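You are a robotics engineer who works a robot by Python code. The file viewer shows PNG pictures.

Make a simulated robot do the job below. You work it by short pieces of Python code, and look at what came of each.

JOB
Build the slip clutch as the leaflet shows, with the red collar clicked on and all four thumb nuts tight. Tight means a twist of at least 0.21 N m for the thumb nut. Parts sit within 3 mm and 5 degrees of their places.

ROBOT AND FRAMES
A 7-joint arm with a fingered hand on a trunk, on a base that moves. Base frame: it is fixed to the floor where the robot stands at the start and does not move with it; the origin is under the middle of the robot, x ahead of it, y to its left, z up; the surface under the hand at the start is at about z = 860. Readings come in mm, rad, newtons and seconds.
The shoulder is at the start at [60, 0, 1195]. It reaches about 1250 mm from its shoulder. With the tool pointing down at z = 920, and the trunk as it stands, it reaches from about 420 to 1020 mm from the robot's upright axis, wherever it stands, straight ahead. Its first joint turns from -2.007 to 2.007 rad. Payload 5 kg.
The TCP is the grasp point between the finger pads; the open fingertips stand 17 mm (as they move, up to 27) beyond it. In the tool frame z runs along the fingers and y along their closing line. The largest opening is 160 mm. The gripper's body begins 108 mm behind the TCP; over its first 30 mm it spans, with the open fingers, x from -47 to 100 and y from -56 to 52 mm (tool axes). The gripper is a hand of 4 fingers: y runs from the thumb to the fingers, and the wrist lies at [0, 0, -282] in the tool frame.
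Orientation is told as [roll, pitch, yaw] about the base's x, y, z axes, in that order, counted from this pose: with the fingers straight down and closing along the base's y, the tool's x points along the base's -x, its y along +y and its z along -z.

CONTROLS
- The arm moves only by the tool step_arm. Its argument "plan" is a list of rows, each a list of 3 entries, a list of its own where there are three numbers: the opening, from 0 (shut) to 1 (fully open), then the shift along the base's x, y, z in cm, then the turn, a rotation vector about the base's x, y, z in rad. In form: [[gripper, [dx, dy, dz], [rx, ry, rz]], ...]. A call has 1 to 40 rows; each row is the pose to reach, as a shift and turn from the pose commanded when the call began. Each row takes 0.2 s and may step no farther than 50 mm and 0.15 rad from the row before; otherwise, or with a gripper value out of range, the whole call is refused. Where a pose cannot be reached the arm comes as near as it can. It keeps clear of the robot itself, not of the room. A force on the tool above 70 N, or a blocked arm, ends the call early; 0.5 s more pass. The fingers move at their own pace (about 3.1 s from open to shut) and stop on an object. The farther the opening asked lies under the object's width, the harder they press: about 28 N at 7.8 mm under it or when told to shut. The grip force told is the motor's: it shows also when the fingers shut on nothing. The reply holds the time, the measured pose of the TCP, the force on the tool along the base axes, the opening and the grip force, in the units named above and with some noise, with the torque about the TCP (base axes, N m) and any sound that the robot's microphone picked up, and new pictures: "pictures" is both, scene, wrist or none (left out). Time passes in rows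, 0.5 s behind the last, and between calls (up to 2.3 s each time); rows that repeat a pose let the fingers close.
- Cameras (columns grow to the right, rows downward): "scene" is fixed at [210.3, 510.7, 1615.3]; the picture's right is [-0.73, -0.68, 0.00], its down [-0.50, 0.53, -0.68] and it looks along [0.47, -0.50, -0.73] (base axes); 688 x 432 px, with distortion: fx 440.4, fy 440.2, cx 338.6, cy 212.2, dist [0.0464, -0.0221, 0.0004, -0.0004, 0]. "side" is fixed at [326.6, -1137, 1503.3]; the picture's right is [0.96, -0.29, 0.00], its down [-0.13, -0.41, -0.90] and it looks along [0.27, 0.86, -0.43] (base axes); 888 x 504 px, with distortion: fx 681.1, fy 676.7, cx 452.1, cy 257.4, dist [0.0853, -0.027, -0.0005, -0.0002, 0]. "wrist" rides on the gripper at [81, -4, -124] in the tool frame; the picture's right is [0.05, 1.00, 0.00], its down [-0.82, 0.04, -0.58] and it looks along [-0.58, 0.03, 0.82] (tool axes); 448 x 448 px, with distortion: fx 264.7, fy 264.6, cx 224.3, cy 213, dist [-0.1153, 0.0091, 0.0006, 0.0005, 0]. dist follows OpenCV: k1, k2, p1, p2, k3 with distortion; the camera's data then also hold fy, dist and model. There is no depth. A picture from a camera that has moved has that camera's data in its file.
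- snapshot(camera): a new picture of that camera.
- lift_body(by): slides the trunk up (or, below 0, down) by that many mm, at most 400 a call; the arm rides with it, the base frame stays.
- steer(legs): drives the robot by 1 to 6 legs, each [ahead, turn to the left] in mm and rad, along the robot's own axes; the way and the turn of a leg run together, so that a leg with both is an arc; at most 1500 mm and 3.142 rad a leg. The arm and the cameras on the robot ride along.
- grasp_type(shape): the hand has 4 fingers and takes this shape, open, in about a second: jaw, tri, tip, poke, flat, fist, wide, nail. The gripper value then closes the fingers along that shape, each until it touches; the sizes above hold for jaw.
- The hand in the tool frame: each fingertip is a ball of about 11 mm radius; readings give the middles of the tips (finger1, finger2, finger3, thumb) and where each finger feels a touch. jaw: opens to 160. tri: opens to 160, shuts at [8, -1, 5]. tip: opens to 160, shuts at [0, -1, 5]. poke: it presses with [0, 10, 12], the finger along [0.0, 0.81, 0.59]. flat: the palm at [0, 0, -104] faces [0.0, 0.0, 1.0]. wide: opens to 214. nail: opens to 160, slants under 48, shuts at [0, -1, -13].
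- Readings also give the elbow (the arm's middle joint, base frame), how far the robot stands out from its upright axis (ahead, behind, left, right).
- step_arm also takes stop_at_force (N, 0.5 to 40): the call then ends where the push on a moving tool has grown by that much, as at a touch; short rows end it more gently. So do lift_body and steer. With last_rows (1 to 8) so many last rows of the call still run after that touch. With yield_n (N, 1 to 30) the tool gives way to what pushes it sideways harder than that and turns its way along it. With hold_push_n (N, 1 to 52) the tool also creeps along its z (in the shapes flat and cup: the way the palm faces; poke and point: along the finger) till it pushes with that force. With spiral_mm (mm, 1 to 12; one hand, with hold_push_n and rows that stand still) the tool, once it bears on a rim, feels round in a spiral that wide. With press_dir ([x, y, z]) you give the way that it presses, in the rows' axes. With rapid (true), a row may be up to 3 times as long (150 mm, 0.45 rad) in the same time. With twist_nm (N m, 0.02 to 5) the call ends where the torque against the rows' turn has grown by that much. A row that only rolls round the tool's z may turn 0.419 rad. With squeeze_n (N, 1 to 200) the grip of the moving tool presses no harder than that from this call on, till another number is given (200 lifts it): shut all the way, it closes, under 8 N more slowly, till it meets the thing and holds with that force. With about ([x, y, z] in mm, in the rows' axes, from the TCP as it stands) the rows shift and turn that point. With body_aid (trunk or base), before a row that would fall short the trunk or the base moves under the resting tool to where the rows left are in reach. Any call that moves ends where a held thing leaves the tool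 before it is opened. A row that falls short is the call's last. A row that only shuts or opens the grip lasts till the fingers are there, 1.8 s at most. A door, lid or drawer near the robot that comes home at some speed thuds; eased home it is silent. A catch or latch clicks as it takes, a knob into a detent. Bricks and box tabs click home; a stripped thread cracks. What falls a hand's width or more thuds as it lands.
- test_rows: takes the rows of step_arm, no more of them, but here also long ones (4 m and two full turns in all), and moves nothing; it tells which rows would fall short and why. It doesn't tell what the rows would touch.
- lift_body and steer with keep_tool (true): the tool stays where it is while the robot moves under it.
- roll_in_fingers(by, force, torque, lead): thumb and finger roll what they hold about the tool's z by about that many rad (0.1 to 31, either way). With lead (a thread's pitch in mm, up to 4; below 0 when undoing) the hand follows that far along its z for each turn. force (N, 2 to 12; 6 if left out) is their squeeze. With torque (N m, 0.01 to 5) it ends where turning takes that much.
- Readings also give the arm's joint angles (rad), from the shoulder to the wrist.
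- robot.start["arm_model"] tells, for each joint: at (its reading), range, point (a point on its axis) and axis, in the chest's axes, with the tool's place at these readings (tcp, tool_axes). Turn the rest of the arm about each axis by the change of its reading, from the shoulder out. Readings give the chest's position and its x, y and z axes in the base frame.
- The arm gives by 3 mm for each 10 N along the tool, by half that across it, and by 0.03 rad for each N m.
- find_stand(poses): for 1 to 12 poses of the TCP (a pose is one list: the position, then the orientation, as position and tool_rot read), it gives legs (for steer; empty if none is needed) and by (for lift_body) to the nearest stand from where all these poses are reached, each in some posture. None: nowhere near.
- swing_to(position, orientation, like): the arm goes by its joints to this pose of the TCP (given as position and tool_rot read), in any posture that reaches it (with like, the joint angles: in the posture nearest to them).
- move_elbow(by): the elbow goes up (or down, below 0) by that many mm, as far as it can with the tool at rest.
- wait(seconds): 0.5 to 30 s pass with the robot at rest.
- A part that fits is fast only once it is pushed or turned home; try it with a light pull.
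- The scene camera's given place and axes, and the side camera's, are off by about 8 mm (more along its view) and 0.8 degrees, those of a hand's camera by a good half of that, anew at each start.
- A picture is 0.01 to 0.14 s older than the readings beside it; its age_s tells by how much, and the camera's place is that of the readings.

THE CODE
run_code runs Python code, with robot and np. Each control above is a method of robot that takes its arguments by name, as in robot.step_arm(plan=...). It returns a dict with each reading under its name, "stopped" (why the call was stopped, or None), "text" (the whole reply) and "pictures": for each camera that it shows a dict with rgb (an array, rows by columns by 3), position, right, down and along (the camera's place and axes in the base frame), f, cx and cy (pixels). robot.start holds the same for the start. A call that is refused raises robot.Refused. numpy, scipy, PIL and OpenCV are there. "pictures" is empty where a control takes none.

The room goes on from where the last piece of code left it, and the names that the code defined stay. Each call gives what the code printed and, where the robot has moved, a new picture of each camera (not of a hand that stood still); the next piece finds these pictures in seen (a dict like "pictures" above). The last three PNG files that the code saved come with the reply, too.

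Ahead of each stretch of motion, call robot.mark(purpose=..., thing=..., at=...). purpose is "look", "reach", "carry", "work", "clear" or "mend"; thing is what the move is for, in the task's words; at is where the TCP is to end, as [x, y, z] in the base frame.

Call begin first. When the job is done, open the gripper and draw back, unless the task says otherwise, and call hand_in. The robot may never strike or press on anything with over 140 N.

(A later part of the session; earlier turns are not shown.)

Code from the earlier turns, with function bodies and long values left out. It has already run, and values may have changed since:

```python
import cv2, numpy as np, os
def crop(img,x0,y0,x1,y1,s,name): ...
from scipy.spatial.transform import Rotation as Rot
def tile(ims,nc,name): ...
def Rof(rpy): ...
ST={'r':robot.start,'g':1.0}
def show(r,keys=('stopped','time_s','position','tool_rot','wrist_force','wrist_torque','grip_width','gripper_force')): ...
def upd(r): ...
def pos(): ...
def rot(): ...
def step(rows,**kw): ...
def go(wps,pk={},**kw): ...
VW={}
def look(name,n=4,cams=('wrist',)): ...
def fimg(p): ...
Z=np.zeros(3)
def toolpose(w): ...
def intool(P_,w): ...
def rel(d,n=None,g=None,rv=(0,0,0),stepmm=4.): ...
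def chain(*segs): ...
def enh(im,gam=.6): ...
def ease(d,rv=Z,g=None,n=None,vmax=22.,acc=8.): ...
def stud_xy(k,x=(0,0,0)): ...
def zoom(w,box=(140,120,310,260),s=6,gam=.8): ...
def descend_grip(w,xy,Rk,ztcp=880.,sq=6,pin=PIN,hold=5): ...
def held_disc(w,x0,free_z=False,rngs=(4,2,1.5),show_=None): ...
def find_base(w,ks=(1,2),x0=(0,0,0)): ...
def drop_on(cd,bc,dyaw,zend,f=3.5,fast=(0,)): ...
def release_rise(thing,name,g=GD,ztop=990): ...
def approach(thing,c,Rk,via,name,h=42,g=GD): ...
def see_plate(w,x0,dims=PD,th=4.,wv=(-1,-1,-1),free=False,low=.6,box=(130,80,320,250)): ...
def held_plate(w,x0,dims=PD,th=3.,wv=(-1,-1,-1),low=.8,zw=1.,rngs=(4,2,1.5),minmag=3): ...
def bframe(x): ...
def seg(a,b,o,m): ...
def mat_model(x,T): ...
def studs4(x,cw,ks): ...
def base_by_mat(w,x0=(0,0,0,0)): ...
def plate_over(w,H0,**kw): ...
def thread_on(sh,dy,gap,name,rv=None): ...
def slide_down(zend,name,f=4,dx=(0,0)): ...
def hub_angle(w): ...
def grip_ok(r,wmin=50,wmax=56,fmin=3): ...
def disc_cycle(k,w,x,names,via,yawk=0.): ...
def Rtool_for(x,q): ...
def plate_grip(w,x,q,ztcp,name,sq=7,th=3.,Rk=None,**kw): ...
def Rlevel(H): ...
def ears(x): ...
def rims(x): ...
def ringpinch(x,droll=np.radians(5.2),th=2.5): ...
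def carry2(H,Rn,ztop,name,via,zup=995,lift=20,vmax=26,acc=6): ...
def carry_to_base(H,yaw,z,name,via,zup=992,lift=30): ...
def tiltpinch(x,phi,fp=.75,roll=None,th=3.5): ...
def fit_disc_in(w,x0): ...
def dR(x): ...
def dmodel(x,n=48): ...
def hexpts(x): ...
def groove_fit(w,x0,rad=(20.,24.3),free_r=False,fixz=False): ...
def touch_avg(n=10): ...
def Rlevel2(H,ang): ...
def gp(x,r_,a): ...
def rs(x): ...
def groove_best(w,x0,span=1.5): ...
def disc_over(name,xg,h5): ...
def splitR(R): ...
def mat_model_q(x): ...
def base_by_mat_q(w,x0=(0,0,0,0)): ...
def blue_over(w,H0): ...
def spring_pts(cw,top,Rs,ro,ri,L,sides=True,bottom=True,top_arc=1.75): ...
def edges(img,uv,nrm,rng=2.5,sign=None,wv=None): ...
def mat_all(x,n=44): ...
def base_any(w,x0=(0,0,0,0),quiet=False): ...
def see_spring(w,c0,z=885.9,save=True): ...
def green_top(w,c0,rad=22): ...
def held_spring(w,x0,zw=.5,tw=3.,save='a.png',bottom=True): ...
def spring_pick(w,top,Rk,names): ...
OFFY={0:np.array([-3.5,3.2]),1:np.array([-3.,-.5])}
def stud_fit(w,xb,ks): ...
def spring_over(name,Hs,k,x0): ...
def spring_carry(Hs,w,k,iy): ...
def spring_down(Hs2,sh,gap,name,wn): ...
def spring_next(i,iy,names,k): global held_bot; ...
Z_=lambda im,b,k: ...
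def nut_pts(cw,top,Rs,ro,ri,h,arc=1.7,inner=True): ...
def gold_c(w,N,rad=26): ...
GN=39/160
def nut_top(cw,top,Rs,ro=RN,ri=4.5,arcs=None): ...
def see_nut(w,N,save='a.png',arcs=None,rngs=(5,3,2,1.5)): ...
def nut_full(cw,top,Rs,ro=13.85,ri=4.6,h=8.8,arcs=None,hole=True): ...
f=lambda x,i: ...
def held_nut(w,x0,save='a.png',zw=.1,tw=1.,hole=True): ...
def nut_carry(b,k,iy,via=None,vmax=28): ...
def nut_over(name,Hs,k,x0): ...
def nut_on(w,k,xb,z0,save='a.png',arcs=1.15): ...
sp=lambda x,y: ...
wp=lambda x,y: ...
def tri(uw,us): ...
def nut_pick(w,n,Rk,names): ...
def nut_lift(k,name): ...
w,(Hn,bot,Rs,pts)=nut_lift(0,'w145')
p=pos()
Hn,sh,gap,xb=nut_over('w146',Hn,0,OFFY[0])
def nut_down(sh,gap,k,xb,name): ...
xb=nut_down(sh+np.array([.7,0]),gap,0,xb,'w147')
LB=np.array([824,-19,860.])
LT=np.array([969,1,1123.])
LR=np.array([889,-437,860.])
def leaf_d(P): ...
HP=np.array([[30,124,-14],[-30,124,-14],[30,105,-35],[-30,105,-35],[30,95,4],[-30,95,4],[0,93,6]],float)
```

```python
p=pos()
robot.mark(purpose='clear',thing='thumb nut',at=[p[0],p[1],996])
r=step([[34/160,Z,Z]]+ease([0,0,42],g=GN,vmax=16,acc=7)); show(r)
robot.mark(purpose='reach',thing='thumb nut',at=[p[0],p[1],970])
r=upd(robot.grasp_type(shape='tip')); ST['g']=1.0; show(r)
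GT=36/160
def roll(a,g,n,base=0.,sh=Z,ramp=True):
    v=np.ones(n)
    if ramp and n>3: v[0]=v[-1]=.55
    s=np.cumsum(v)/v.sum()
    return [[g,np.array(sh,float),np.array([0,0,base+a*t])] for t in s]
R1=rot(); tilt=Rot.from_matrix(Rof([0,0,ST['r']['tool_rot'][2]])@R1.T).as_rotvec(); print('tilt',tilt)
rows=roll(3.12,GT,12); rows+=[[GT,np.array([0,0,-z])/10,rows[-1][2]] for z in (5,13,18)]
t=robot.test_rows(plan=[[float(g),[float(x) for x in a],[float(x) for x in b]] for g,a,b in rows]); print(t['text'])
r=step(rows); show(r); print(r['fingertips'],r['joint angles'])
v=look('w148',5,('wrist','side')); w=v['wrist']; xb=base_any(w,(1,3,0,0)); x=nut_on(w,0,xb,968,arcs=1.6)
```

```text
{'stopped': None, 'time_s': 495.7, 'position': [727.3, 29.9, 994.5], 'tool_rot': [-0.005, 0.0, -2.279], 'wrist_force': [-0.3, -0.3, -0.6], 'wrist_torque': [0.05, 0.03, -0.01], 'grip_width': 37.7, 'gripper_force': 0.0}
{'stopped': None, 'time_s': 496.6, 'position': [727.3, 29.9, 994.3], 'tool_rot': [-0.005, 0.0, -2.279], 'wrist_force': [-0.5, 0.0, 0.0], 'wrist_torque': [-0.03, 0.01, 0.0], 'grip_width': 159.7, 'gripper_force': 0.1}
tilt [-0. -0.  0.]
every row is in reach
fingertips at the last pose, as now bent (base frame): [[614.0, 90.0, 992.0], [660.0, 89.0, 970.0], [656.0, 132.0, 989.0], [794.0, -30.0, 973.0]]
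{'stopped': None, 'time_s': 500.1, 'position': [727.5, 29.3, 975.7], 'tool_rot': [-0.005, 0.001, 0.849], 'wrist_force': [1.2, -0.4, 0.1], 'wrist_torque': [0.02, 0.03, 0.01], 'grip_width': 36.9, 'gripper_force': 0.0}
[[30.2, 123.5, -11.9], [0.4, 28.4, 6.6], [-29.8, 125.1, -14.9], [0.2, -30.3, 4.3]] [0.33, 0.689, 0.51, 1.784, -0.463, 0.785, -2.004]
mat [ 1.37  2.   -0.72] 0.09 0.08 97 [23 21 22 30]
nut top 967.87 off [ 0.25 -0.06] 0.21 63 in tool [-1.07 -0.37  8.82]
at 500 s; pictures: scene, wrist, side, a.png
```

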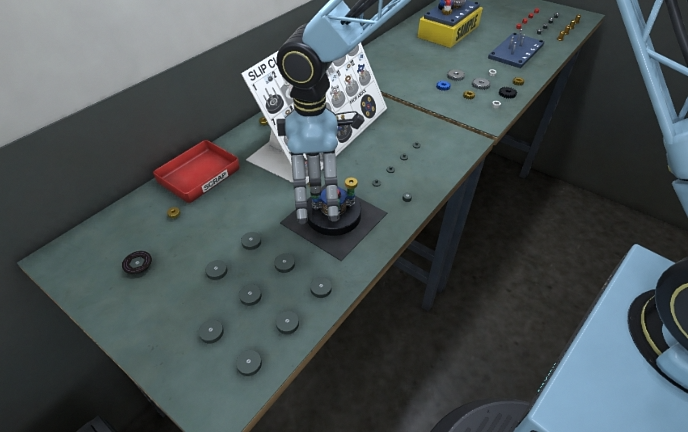

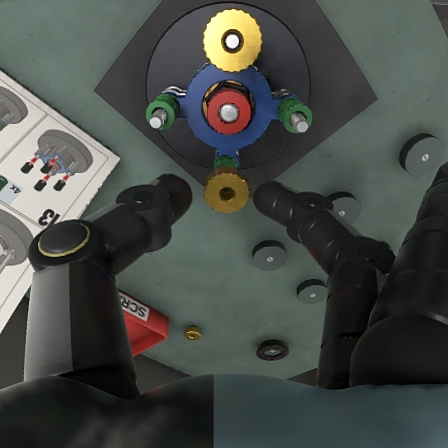

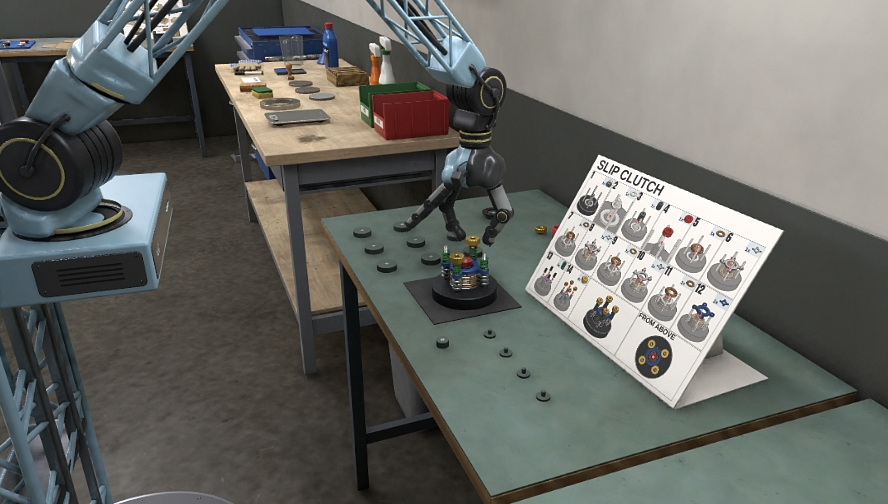

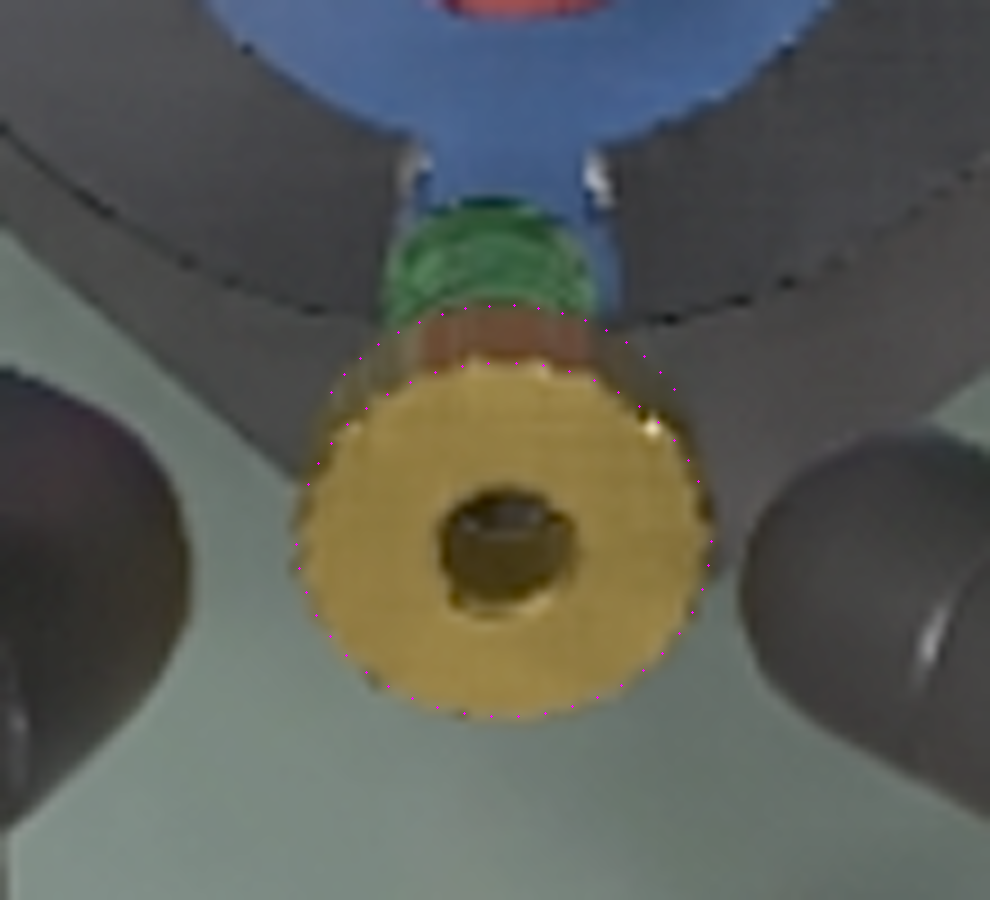

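```python
AX=np.array([-1.1,-2.2,1.8])
p_,R_=toolpose(w); d=R_@(intool(x,w)-AX); print(d)
robot.mark(purpose='work',thing='thumb nut',at=list(pos()+d-[0,0,6]))
def brief(r): print(r['stopped'],r['time_s'],r['position'],'yaw',round(np.degrees(r['tool_rot'][2]),1),'F',r['wrist_force'],'Tz',r['wrist_torque'][2],'w',r['grip_width'],r['gripper_force'],r.get('heard'))
r=step(rel(d,2,g=GT)+[[0,d/10,Z]]*2,squeeze_n=6); brief(r); print(r['fingertips'],r.get('touch'))
w=look('w149',4,('wrist',))['wrist']; xb=base_any(w,xb); x=nut_on(w,0,xb,968,'b.png')
r=step(roll(-3.12,0,10),twist_nm=.12); brief(r); print(r['fingertips'],r.get('touch'),r['joint angles'])
v=look('w150',4,('wrist','side')); w=v['wrist']; xb2=base_any(w,np.r_[OFFY[0],0,0]); x=nut_on(w,0,xb2,967.4)
```

```text
[-1.38  1.16 -7.03]
None 502.6 [726.6, 30.0, 971.9] yaw 48.6 F [-0.1, 0.4, 0.4] Tz -0.03 w 25.1 6.1 None
[[29.2, 108.1, -2.2], [0.2, 23.4, 6.2], [-29.8, 108.3, -1.2], [-0.8, -23.7, 4.3]] [None, [1.2, 14.3, 6.2], None, [-0.3, -13.0, 4.2]]
mat [2.2  1.06 1.34] 0.07 0.08 94 [23 22 22 26]
nut top 968.14 off [-0.04 -0.02] 0.17 62 in tool [-1.45 -1.81  1.85]
None 505.0 [725.4, 29.3, 969.6] yaw -130.7 F [-0.2, -0.1, 0.2] Tz 0.05 w 25.0 6.1 None
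[[30.3, 95.7, 4.5], [0.1, 22.3, 5.0], [-30.8, 95.5, 5.1], [-0.8, -23.7, 4.3]] [None, [-0.6, 14.5, 6.5], None, [-0.2, -12.9, 4.4]] [-0.251, 0.653, -0.274, 1.791, 0.251, 0.73, 0.552]
mat [-3.94  2.61 -0.59] -0.42 0.09 98 [22 16 18 42]
nut top 967.24 off [ 0.72 -0.09] 0.27 57 in tool [-0.65 -1.99  1.89]
at 505 s; pictures: scene, wrist, side, b.png, a.png
```

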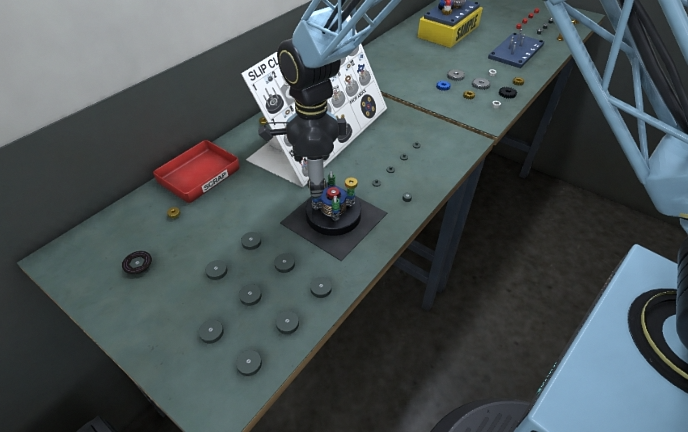

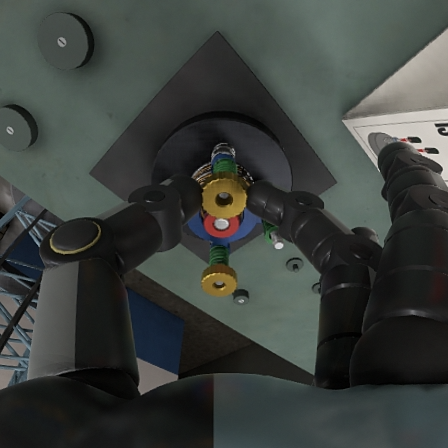

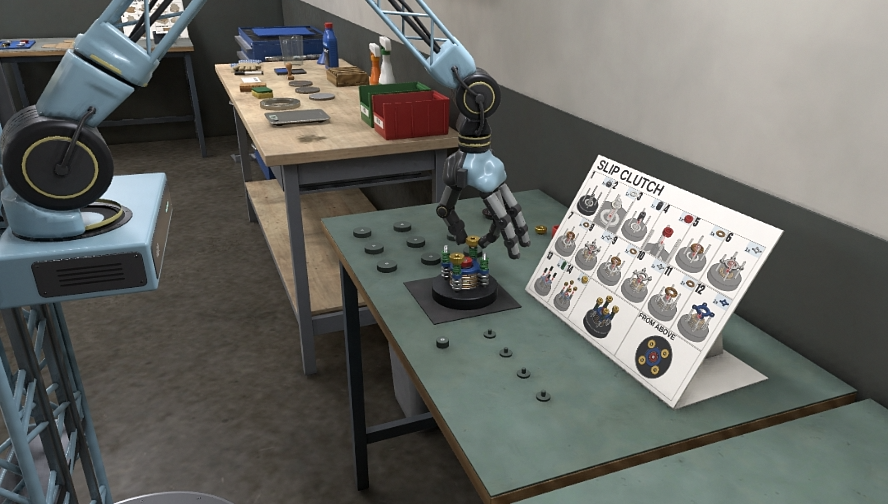

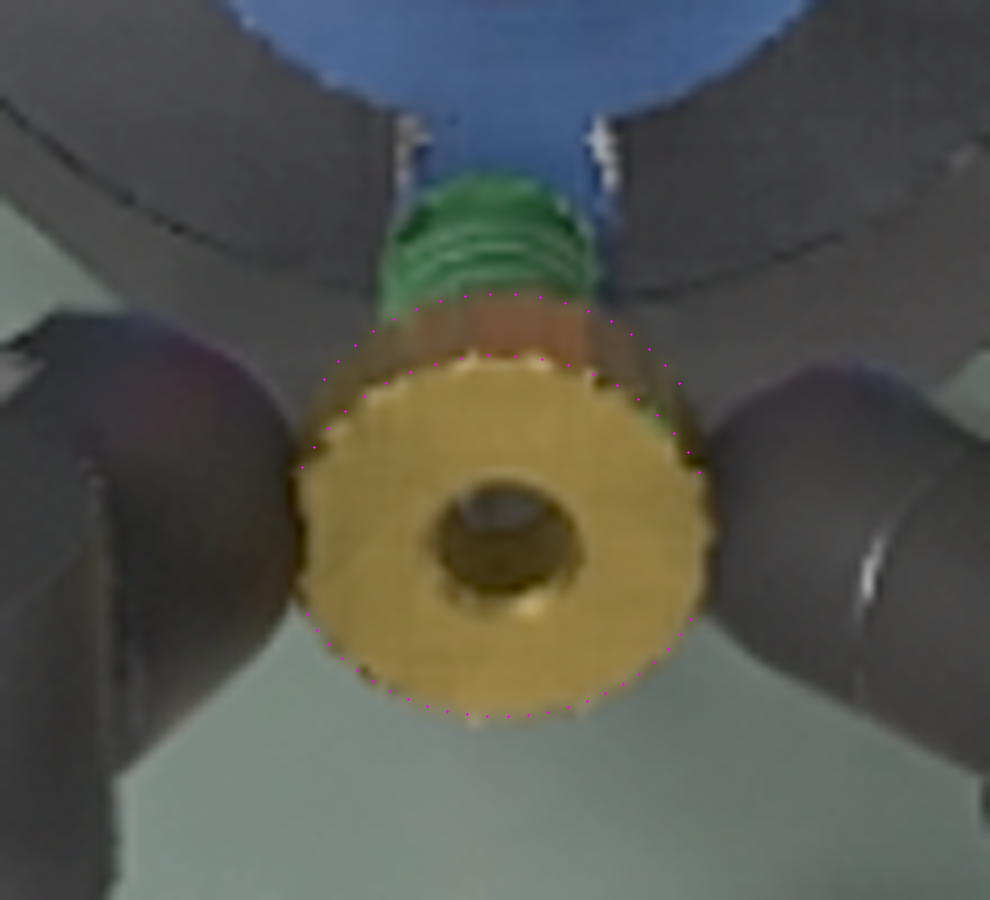

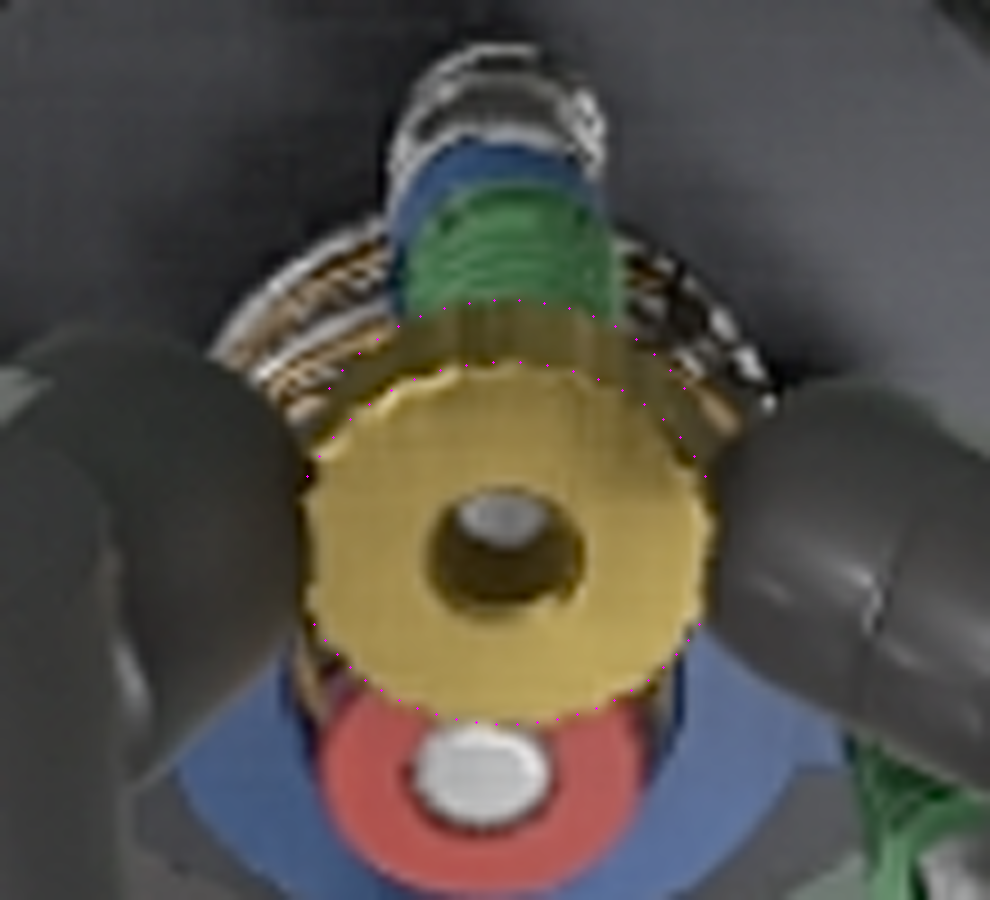

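```python
GO=35/160
LOG=[]
def regrip(a,dz=-.62,dxy=(0,0),sq=6):
    rows=[[GO,Z,Z]]+roll(a,GO,9); sh=np.r_[dxy,dz]/10
    rows+=[[GO,sh,rows[-1][2]],[0,sh,rows[-1][2]]]
    r=step(rows,squeeze_n=sq)
    if r['stopped']: brief(r); raise Exception(r['stopped'])
    return r
def run_down(k,n,ytop,a=3.12,x0=None,z0=967,tw=.12,AXz=1.8):
    """ytop: yaw at which a stroke starts"""
    global xbL
    dz=-.62; dxy=np.zeros(2)
    for i in range(n):
        back=(ytop-ST['r']['tool_rot'][2])%(2*np.pi)
        r=regrip(back,dz,dxy); grip_ok(r,21,29)
        r=step(roll(-a,0,10),twist_nm=tw); brief(r)
        if r['stopped']: return r
        w=look('run',2,('wrist',))['wrist']; xbL=base_any(w,x0,quiet=True); x=nut_on(w,k,xbL,z0-.6,None); z0=x[2]-xbL[3]
        e=intool(x,w)-np.r_[AX[:2],AXz]; LOG.append((k,z0,e)); 
        dz=float(np.clip(-e[2]*.7-.3,-1.5,0))
        assert np.abs(e).max()<3
    return r
r=run_down(0,5,np.radians(48.6),x0=np.r_[OFFY[0],0,0],z0=967.2)
```

```text
None 512.1 [725.2, 31.3, 969.3] yaw -130.1 F [1.9, 0.1, -0.4] Tz 0.04 w 24.1 5.4 None
nut top 966.71 off [-0.02 -0.58] 0.22 58 in tool [-1.56 -1.61  1.88]
None 519.2 [724.9, 30.6, 968.3] yaw -130.2 F [1.5, 1.8, -1.0] Tz 0.04 w 24.2 5.7 None
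nut top 965.53 off [ 0.45 -0.33] 0.17 57 in tool [-1.3  -1.97  2.31]
None 526.4 [726.1, 30.8, 968.2] yaw -130.1 F [-0.6, -0.4, -0.1] Tz 0.01 w 24.2 5.4 None
nut top 965.09 off [ 0.46 -0.33] 0.21 54 in tool [-1.59 -2.57  2.25]
None 534.0 [725.8, 30.8, 969.4] yaw -129.5 F [-0.8, -0.2, -1.9] Tz 0.03 w 22.9 6.1 None
nut top 964.57 off [ 0.7  -0.15] 0.2 55 in tool [-1.34 -2.23  2.25]
None 541.0 [725.5, 30.4, 969.3] yaw -131.0 F [0.0, 1.5, -0.2] Tz 0.04 w 20.5 6.0 None
nut top 964.16 off [ 0.36 -0.52] 0.16 56 in tool [-1.12 -2.22  3.01]
at 541 s; pictures: scene, wrist, side
```

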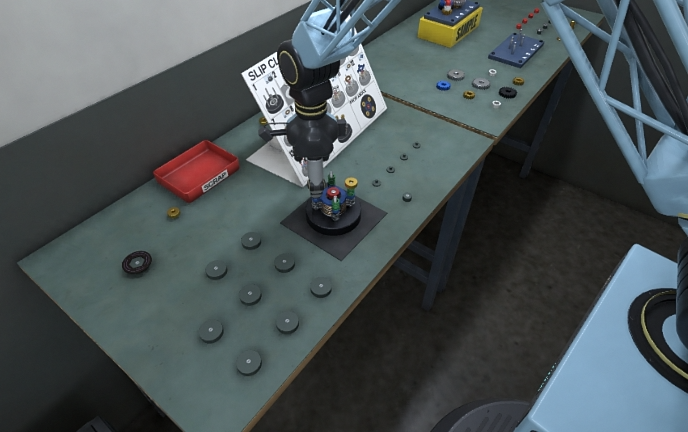

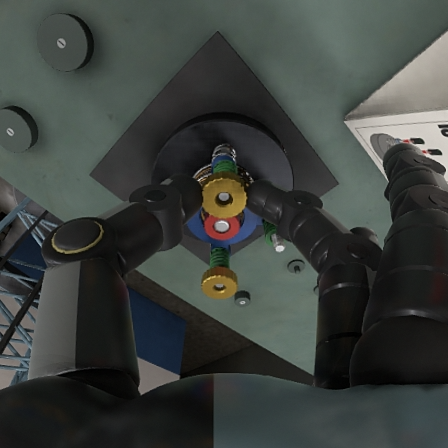

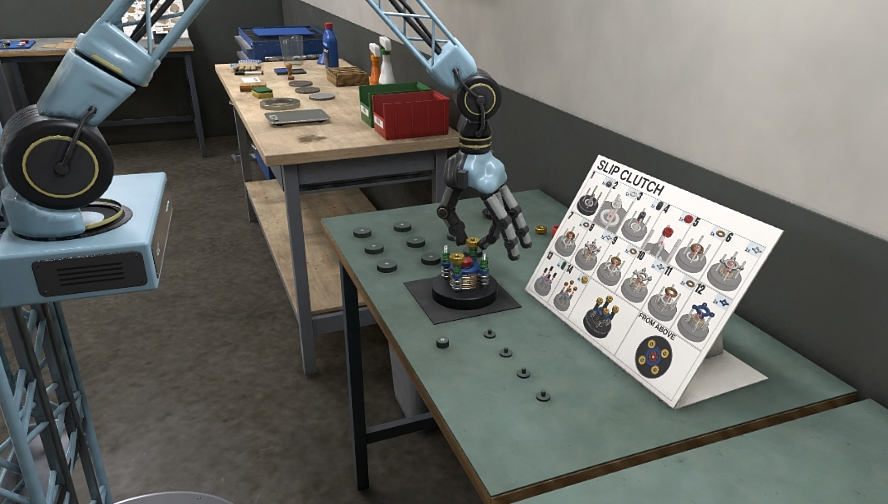

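```python
r=ST['r']; print(r['fingertips'],r.get('touch'))
v=look('w151',5,('wrist','side')); w=v['wrist']; xbL=base_any(w,xbL); x=nut_on(w,0,xbL,964.1); print(toolpose(w)[0],xbL)
crop(v['side']['rgb'],425,205,510,305,9,'b.png')
```

```text
[[30.6, 99.3, 3.6], [0.2, 22.1, 7.0], [-29.9, 94.8, 3.7], [0.0, -24.1, 5.4]] [None, [-1.4, 14.1, 7.1], None, [1.0, -13.7, 4.5]]
mat [-4.5   3.52 -0.8 ] -0.48 0.11 105 [21 22 18 44]
nut top 963.99 off [ 0.29 -0.63] 0.17 55 in tool [-1.25 -2.19  3.21]
[725.98  30.3  966.39] [-4.5   3.52 -0.01 -0.8 ]
at 541 s; pictures: a.png, b.png
```

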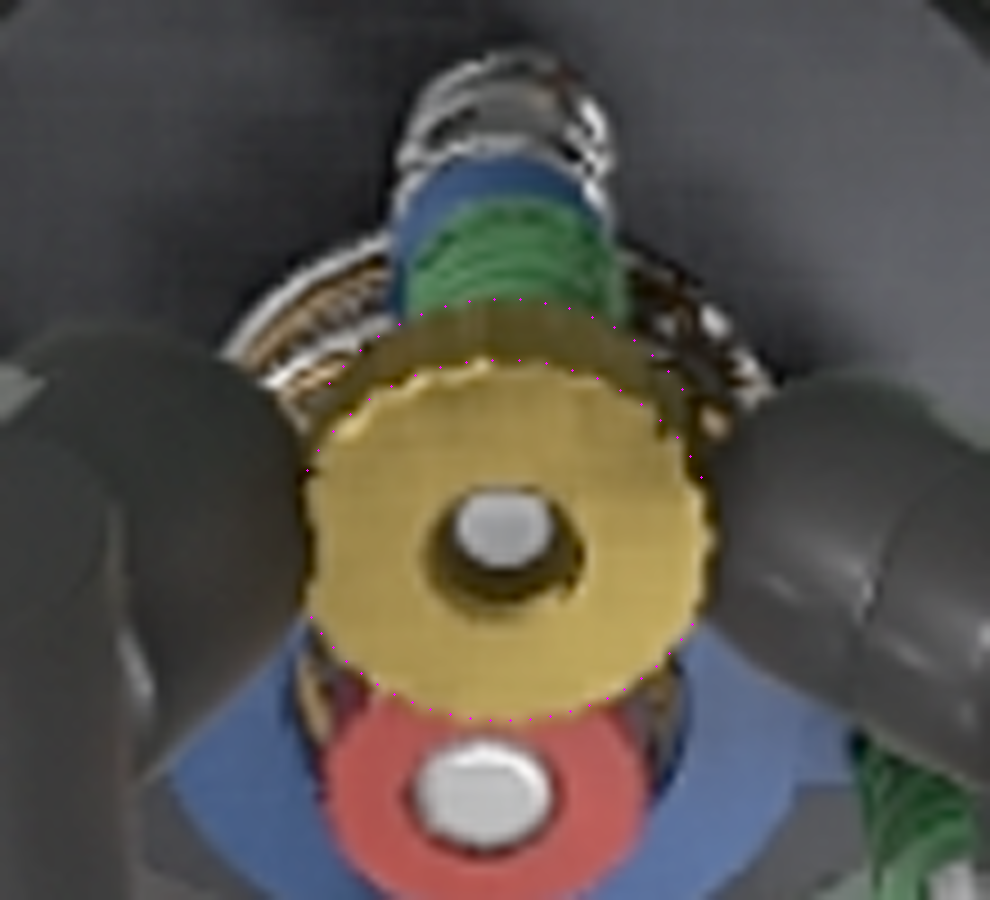

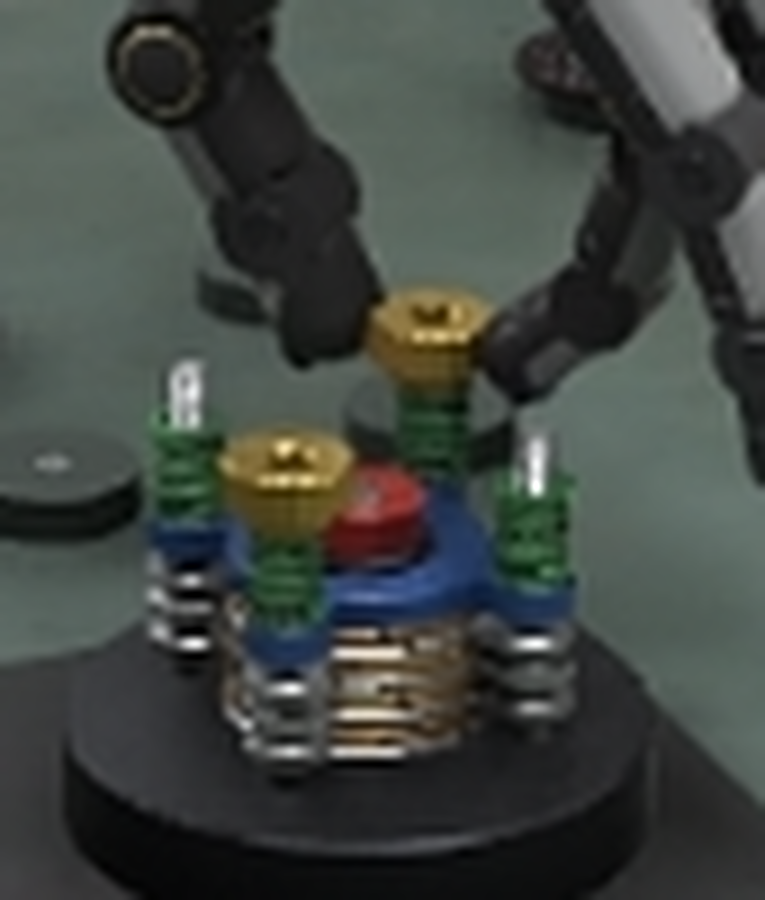

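```python
def run_down(k,n,ytop,a=3.12,x0=None,z0=967,tw=.12,AXz=1.8,dz=-.62):
    """ytop: yaw at which a stroke starts"""
    global xbL
    dxy=np.zeros(2)
    for i in range(n):
        back=(ytop-ST['r']['tool_rot'][2])%(2*np.pi); assert back<3.5
        r=regrip(back,dz,dxy); grip_ok(r,19,29)
        r=step(roll(-a,0,10),twist_nm=tw); brief(r)
        if r['stopped']: return r
        w=look('run',2,('wrist',))['wrist']; xbL=base_any(w,x0,quiet=True); x=nut_on(w,k,xbL,z0-.6,None); z0=x[2]-xbL[3]
        e=intool(x,w)-np.r_[AX[:2],AXz]; LOG.append((k,z0,e)); 
        dz=float(np.clip(-e[2]*.8-.55,-2,0))
        assert np.abs(e).max()<3
        if r['wrist_torque'][2]>.085: return r
    return r
r=run_down(0,5,np.radians(48.6),x0=np.r_[OFFY[0],0,0],z0=964,dz=-2)
print(r['fingertips'],r.get('touch'))
v=look('w152',5,('wrist','side')); w=v['wrist']; crop(v['side']['rgb'],425,205,510,305,9,'b.png')
xbL=base_any(w,xbL); x=nut_on(w,0,xbL,962)
```

```text
None 548.4 [726.1, 28.9, 966.4] yaw -129.7 F [-0.8, 1.8, -0.5] Tz 0.02 w 23.9 5.4 None
nut top 963.12 off [ 0.09 -0.44] 0.22 56 in tool [-1.3  -2.85  2.75]
None 556.5 [725.2, 29.6, 964.8] yaw -130.2 F [0.0, -0.4, -0.3] Tz 0.02 w 22.5 6.0 None
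nut top 962.71 off [ 0.48 -0.32] 0.15 58 in tool [-0.77 -2.37  1.09]
None 563.4 [725.7, 29.5, 964.2] yaw -130.2 F [0.8, -0.9, -0.3] Tz 0.04 w 21.9 5.7 None
nut top 962.17 off [0.04 0.02] 0.16 57 in tool [-1.25 -2.02  0.78]
None 570.5 [725.4, 29.7, 965.0] yaw -130.4 F [0.4, 0.6, 0.0] Tz 0.08 w 23.6 6.1 None
nut top 962.13 off [ 0.17 -0.71] 0.16 56 in tool [-1.34 -1.75  1.8 ]
None 577.5 [725.8, 30.7, 964.0] yaw -129.9 F [0.0, -0.4, -0.2] Tz 0.1 w 23.7 5.9 None
nut top 962.46 off [ 0.44 -0.06] 0.18 58 in tool [-0.91 -2.4  -0.08]
[[30.0, 98.6, 2.6], [-0.2, 21.8, 6.0], [-29.1, 94.0, 5.1], [0.5, -24.1, 4.3]] [None, [-1.3, 14.5, 6.3], None, [1.1, -14.4, 4.4]]
mat [-4.88  3.64  0.55] -0.37 0.1 101 [21 19 17 44]
nut top 962.47 off [ 0.49 -0.09] 0.2 58 in tool [-0.94 -2.37 -0.03]
at 578 s; pictures: scene, wrist, side, b.png, a.png
```

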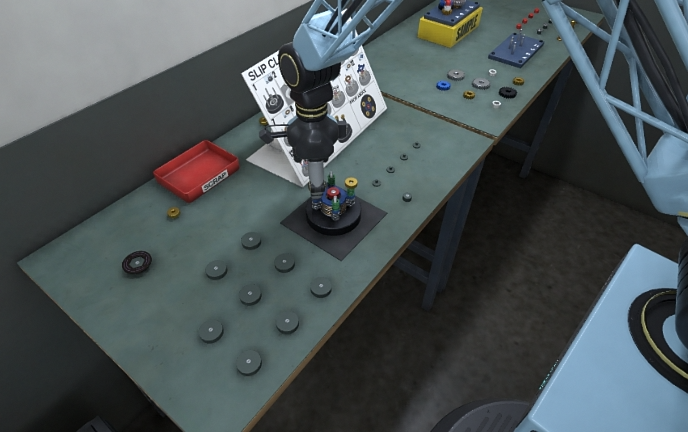

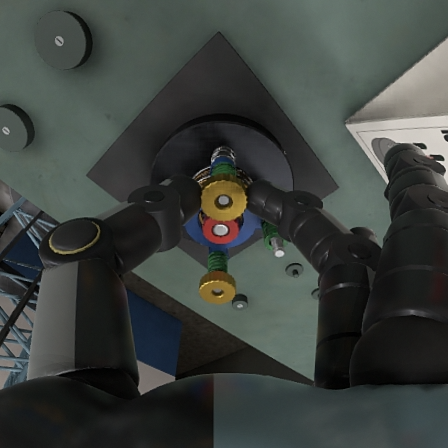

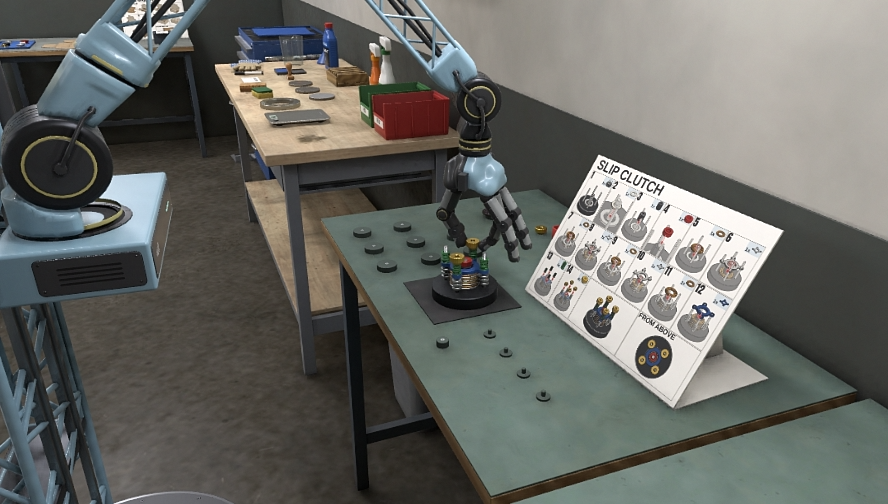

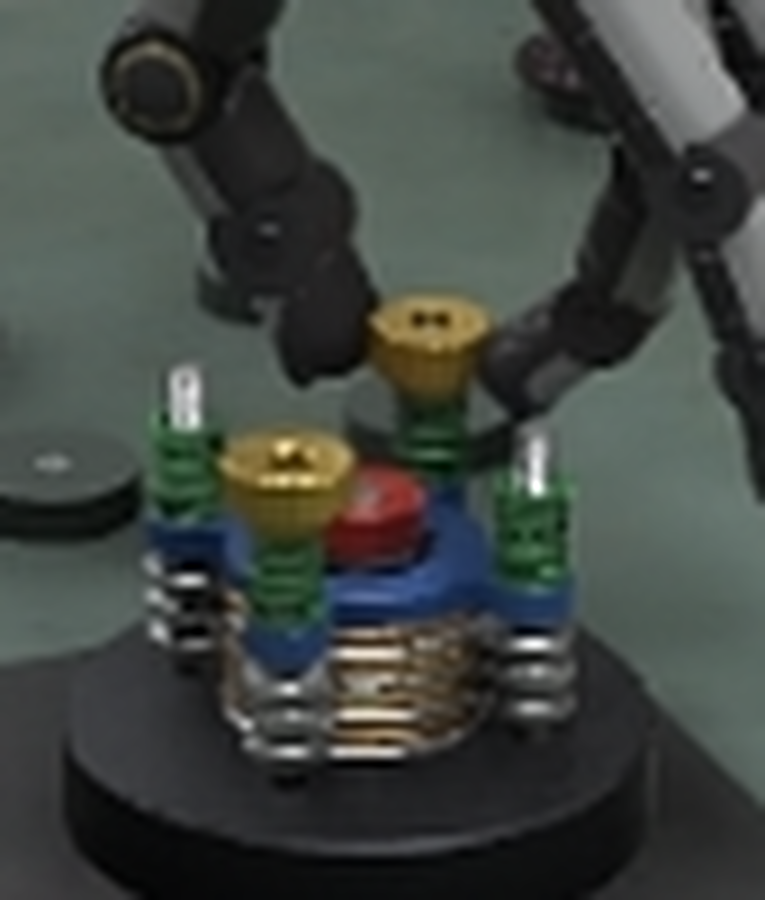

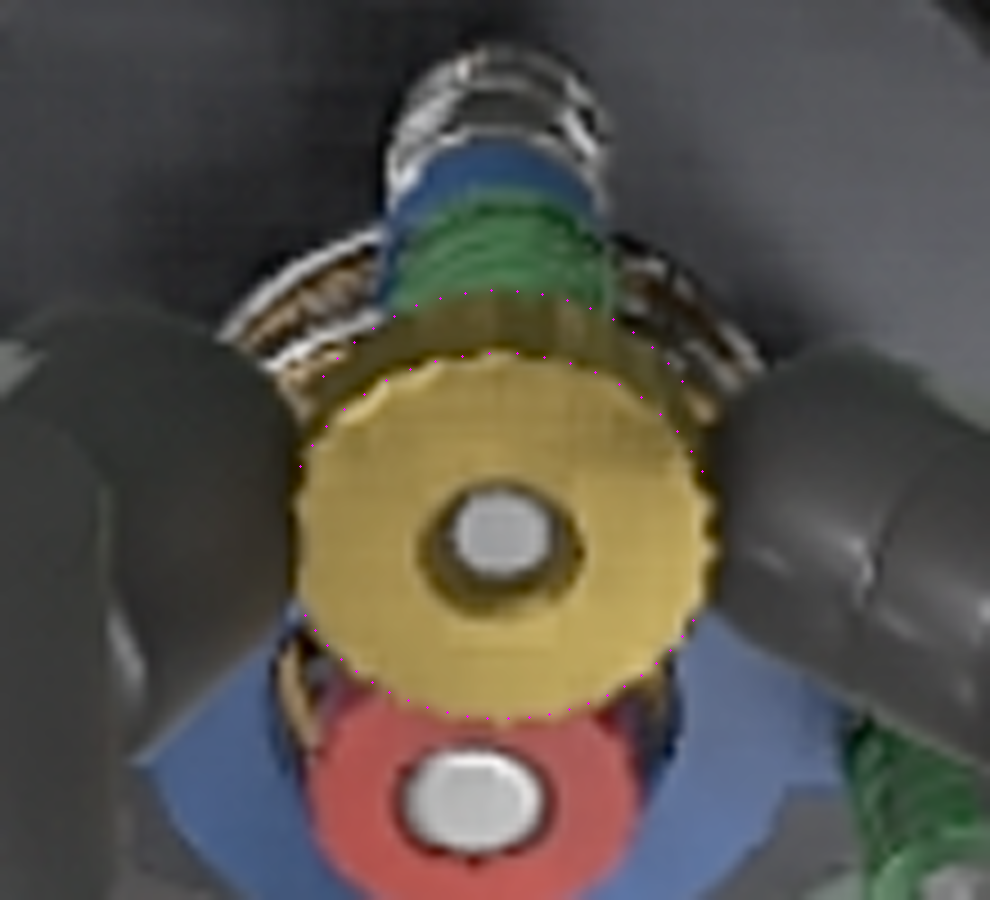

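```python
v=look('w152b',8,('side','scene'))
ims=[cv2.resize(enh(VW[n]['side']['rgb'],.8)[238:296,436:496],None,fx=12,fy=12,interpolation=cv2.INTER_CUBIC) for n in('w146','w152b')]
a=VW['w146']['side']['rgb'][238:296,436:496].astype(float); b=VW['w152b']['side']['rgb'][238:296,436:496].astype(float)
ims.append(cv2.resize(np.clip(128+2*(b*a.mean()/b.mean()-a),0,255).astype(np.uint8),None,fx=12,fy=12,interpolation=cv2.INTER_NEAREST))
tile(ims,3,'a.png')
```

```text
at 578 s; pictures: none, as the robot has not moved
```

```python
import os
ims2=[cv2.resize(i,None,fx=.7,fy=.7,interpolation=cv2.INTER_AREA) for i in ims]
tile(ims2,3,'d.png'); print(os.getcwd(),os.path.getsize('d.png'))
```

```text
/workdir/runs/start0 400935
at 578 s; pictures: d.png
```

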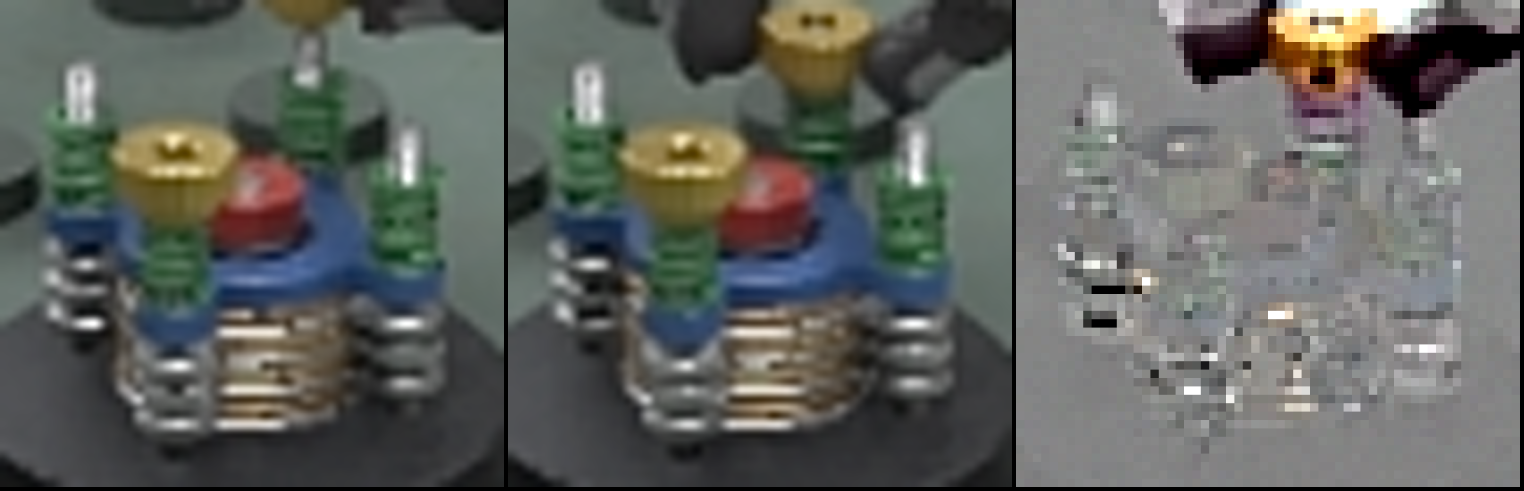

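```python
r=step([[0,Z,Z]]*2,squeeze_n=24); brief(r); print(r['fingertips'],r.get('touch'))
t0=r['wrist_torque'][2]
r=step(roll(-.6,0,15,ramp=False),twist_nm=max(.05,.27-t0)); brief(r); print(r['wrist_torque'],r['fingertips'],r.get('touch'))
print(r['text'])
```

```text
None 578.4 [725.8, 30.7, 963.8] yaw -129.5 F [0.5, -0.1, -0.6] Tz 0.1 w 22.3 23.6 None
[[30.0, 98.1, 2.9], [-1.2, 20.9, 6.3], [-30.4, 95.7, 4.3], [-0.8, -22.9, 4.1]] [None, [-0.4, 13.1, 4.9], None, [1.5, -14.6, 4.2]]
None 581.7 [725.8, 30.8, 963.9] yaw -163.9 F [-0.7, -1.1, 1.0] Tz 0.16 w 22.3 24.0 None
[-0.04, -0.05, 0.16] [[29.9, 96.2, 4.4], [-1.2, 20.9, 6.3], [-30.0, 94.6, 3.4], [-0.8, -22.9, 4.1]] [None, [-0.9, 14.3, 5.6], None, [0.8, -13.7, 3.8]]
time_s: 581.7
position: [725.8, 30.8, 963.9]
tool_rot: [-0.002, 0.004, -2.861]
wrist_force: [-0.7, -1.1, 1.0]
wrist_torque: [-0.04, -0.05, 0.16]
grip_width: 22.3
gripper_force: 24.0
shape: tip
fingertips: [[29.9, 96.2, 4.4], [-1.2, 20.9, 6.3], [-30.0, 94.6, 3.4], [-0.8, -22.9, 4.1]]
touch: [-, [-0.9, 14.3, 5.6], -, [0.8, -13.7, 3.8]]
joint angles: [-0.354, 0.684, -0.415, 1.792, 0.391, 0.744, 1.021]
elbow: [390.6, 105.9, 1558.6]
joints allow a turn about the tool's z of: [2.443, -5.236]
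trunk travel left (down, up): [-551.0, 439.0]
robot x, y, heading: [-0.3, -1.0, 0.004]
stands out: [829.0, 310.0, 350.0, 350.0]
chest position: [-0.1, -0.5, 1194.8]
chest axes: [[1.0, 0.0, -0.0001], [0.0, 1.0, -0.0001], [0.0001, 0.0001, 1.0]]
at 582 s; pictures: scene, wrist, side
```

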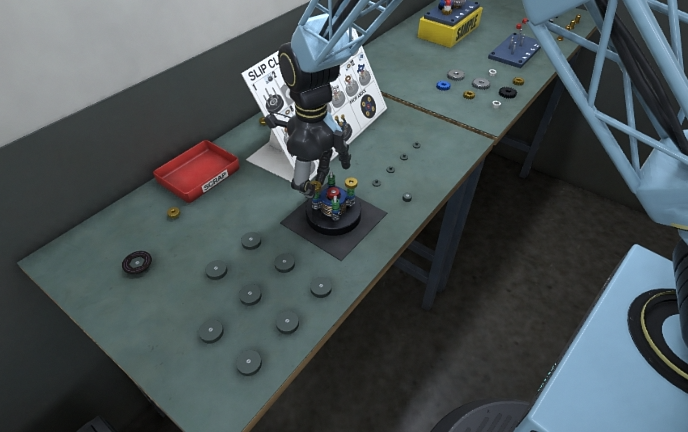

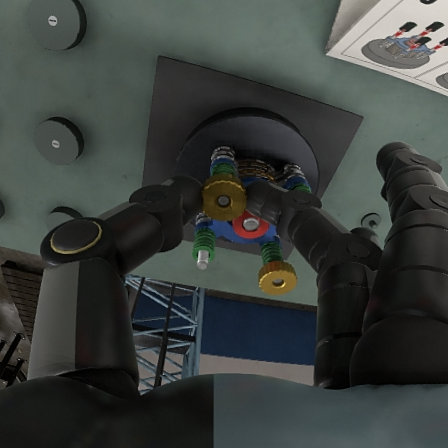

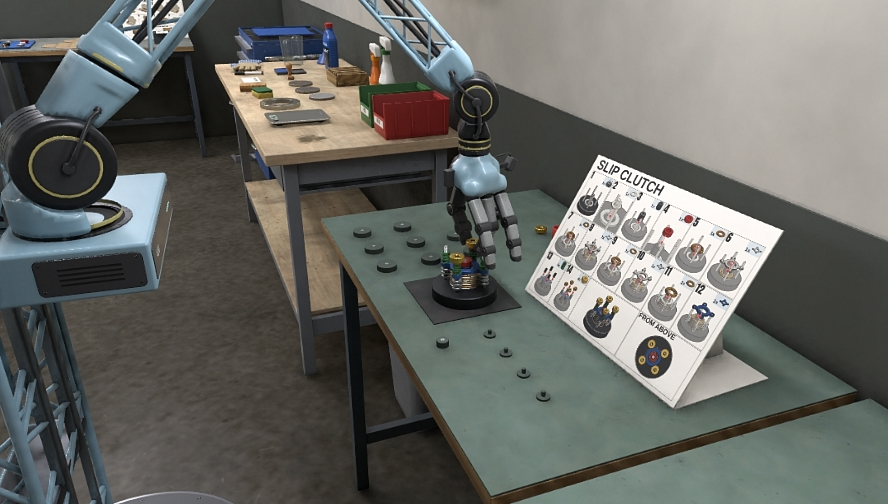

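```python
wA=look('w153',4,('wrist',))['wrist']
r=regrip(2.2,dz=0,sq=24); brief(r); print(r['fingertips'],r.get('touch'))
r=step(roll(-1.6,0,24,ramp=False),twist_nm=.26); brief(r); print(r['wrist_torque'],r['fingertips'],r.get('touch'))
```

```text
None 586.4 [725.6, 31.6, 963.0] yaw -38.4 F [1.0, 0.4, -0.4] Tz 0.05 w 23.5 24.1 None
[[29.8, 110.7, -3.6], [-1.2, 20.9, 6.3], [-30.2, 109.6, -5.2], [0.2, -22.3, 2.5]] [None, [0.1, 13.1, 6.2], None, [-0.4, -14.7, 3.1]]
stopped in row 7: the torque grew by the amount asked; the commanded pose is now the measured one 589.4 [725.8, 31.3, 962.8] yaw -61.9 F [-0.2, -0.5, -0.1] Tz 0.26 w 23.8 23.3 None
[0.03, 0.0, 0.26] [[30.2, 95.0, 3.9], [-1.2, 20.9, 6.3], [-29.6, 94.5, 3.8], [0.2, -22.3, 2.5]] [None, [-0.7, 14.5, 6.4], None, [1.2, -13.8, 3.0]]
at 589 s; pictures: scene, wrist, side
```

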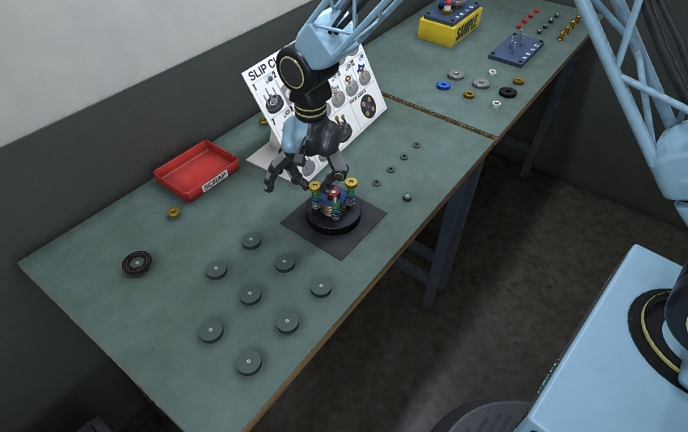

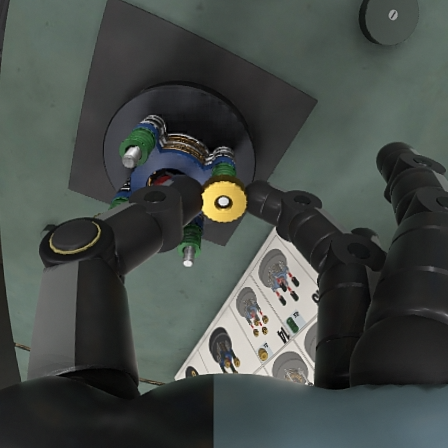

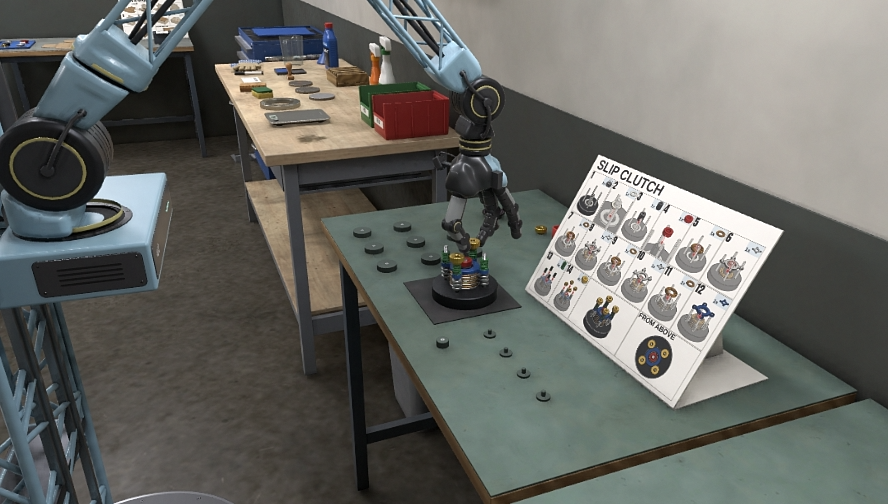

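```python
p=pos(); s=stud_xy(2)
robot.mark(purpose='clear',thing='thumb nut',at=[p[0],p[1],992])
r=step([[GO,Z,Z]]); brief(r)
robot.mark(purpose='reach',thing='thumb nut',at=[s[0],s[1],966])
Rk=Rof([0,0,np.radians(-118)]); tg=np.array([674.6,-30.6,974.])
r=go([([p[0],p[1],996],None,GT),([tg[0],tg[1],996],Rk,GT),(tg,Rk,GT)],pk=dict(blend=10,vmax=26,acc=9)); brief(r)
v=look('w154',5,('wrist','side')); w=v['wrist']; xb=base_any(w,np.r_[OFFY[0],0,0]); x=nut_on(w,2,xb,964,arcs=1.6); x_=nut_on(w,0,xb,962.3,'b.png',arcs=1.6)
```

```text
None 590.9 [725.9, 31.5, 962.8] yaw -62.5 F [-0.4, 0.2, 0.5] Tz 0.01 w 36.4 0.2 None
None 593.8 [674.2, -30.9, 973.4] yaw -117.9 F [-0.3, 0.5, -0.7] Tz 0.01 w 34.5 0.1 None
mat [-4.8   2.43 -0.37] 0.09 0.08 104 [32 28 28 16]
nut top 963.06 off [ 0.08 -0.75] 0.23 61 in tool [-1.76 -3.07 10.01]
nut top 960.79 off [ 1.28 -0.61] 0.26 64 in tool [77.16 14.59 12.74]
Traceback (most recent call last):
  File "code181", line 7, in <module>
    v=look('w154',5,('wrist','side')); w=v['wrist']; xb=base_any(w,np.r_[OFFY[0],0,0]); x=nut_on(w,2,xb,964,arcs=1.6); x_=nut_on(w,0,xb,962.3,'b.png',arcs=1.6)
                                                                                                                          ~~~~~~^^^^^^^^^^^^^^^^^^^^^^^^^^^^^^^
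  File "code162", line 9, in nut_on
    if save: Image.fromarray(draw(w,cw,f(x,0)[0],bx,9)).save(save)
                             ~~~~^^^^^^^^^^^^^^^^^^^^^
  File "code50", line 18, in draw
    if im is None: im=cv2.resize(enh(w['rgb'],gam)[box[1]:box[3],box[0]:box[2]],None,fx=s,fy=s,interpolation=cv2.INTER_CUBIC)
                      ~~~~~~~~~~^^^^^^^^^^^^^^^^^^^^^^^^^^^^^^^^^^^^^^^^^^^^^^^^^^^^^^^^^^^^^^^^^^^^^^^^^^^^^^^^^^^^^^^^^^^^^
cv2.error: OpenCV(4.12.0) /io/opencv/modules/imgproc/src/resize.cpp:4208: error: (-215:Assertion failed) !ssize.empty() in function 'resize'
at 594 s; pictures: scene, wrist, side, a.png
```

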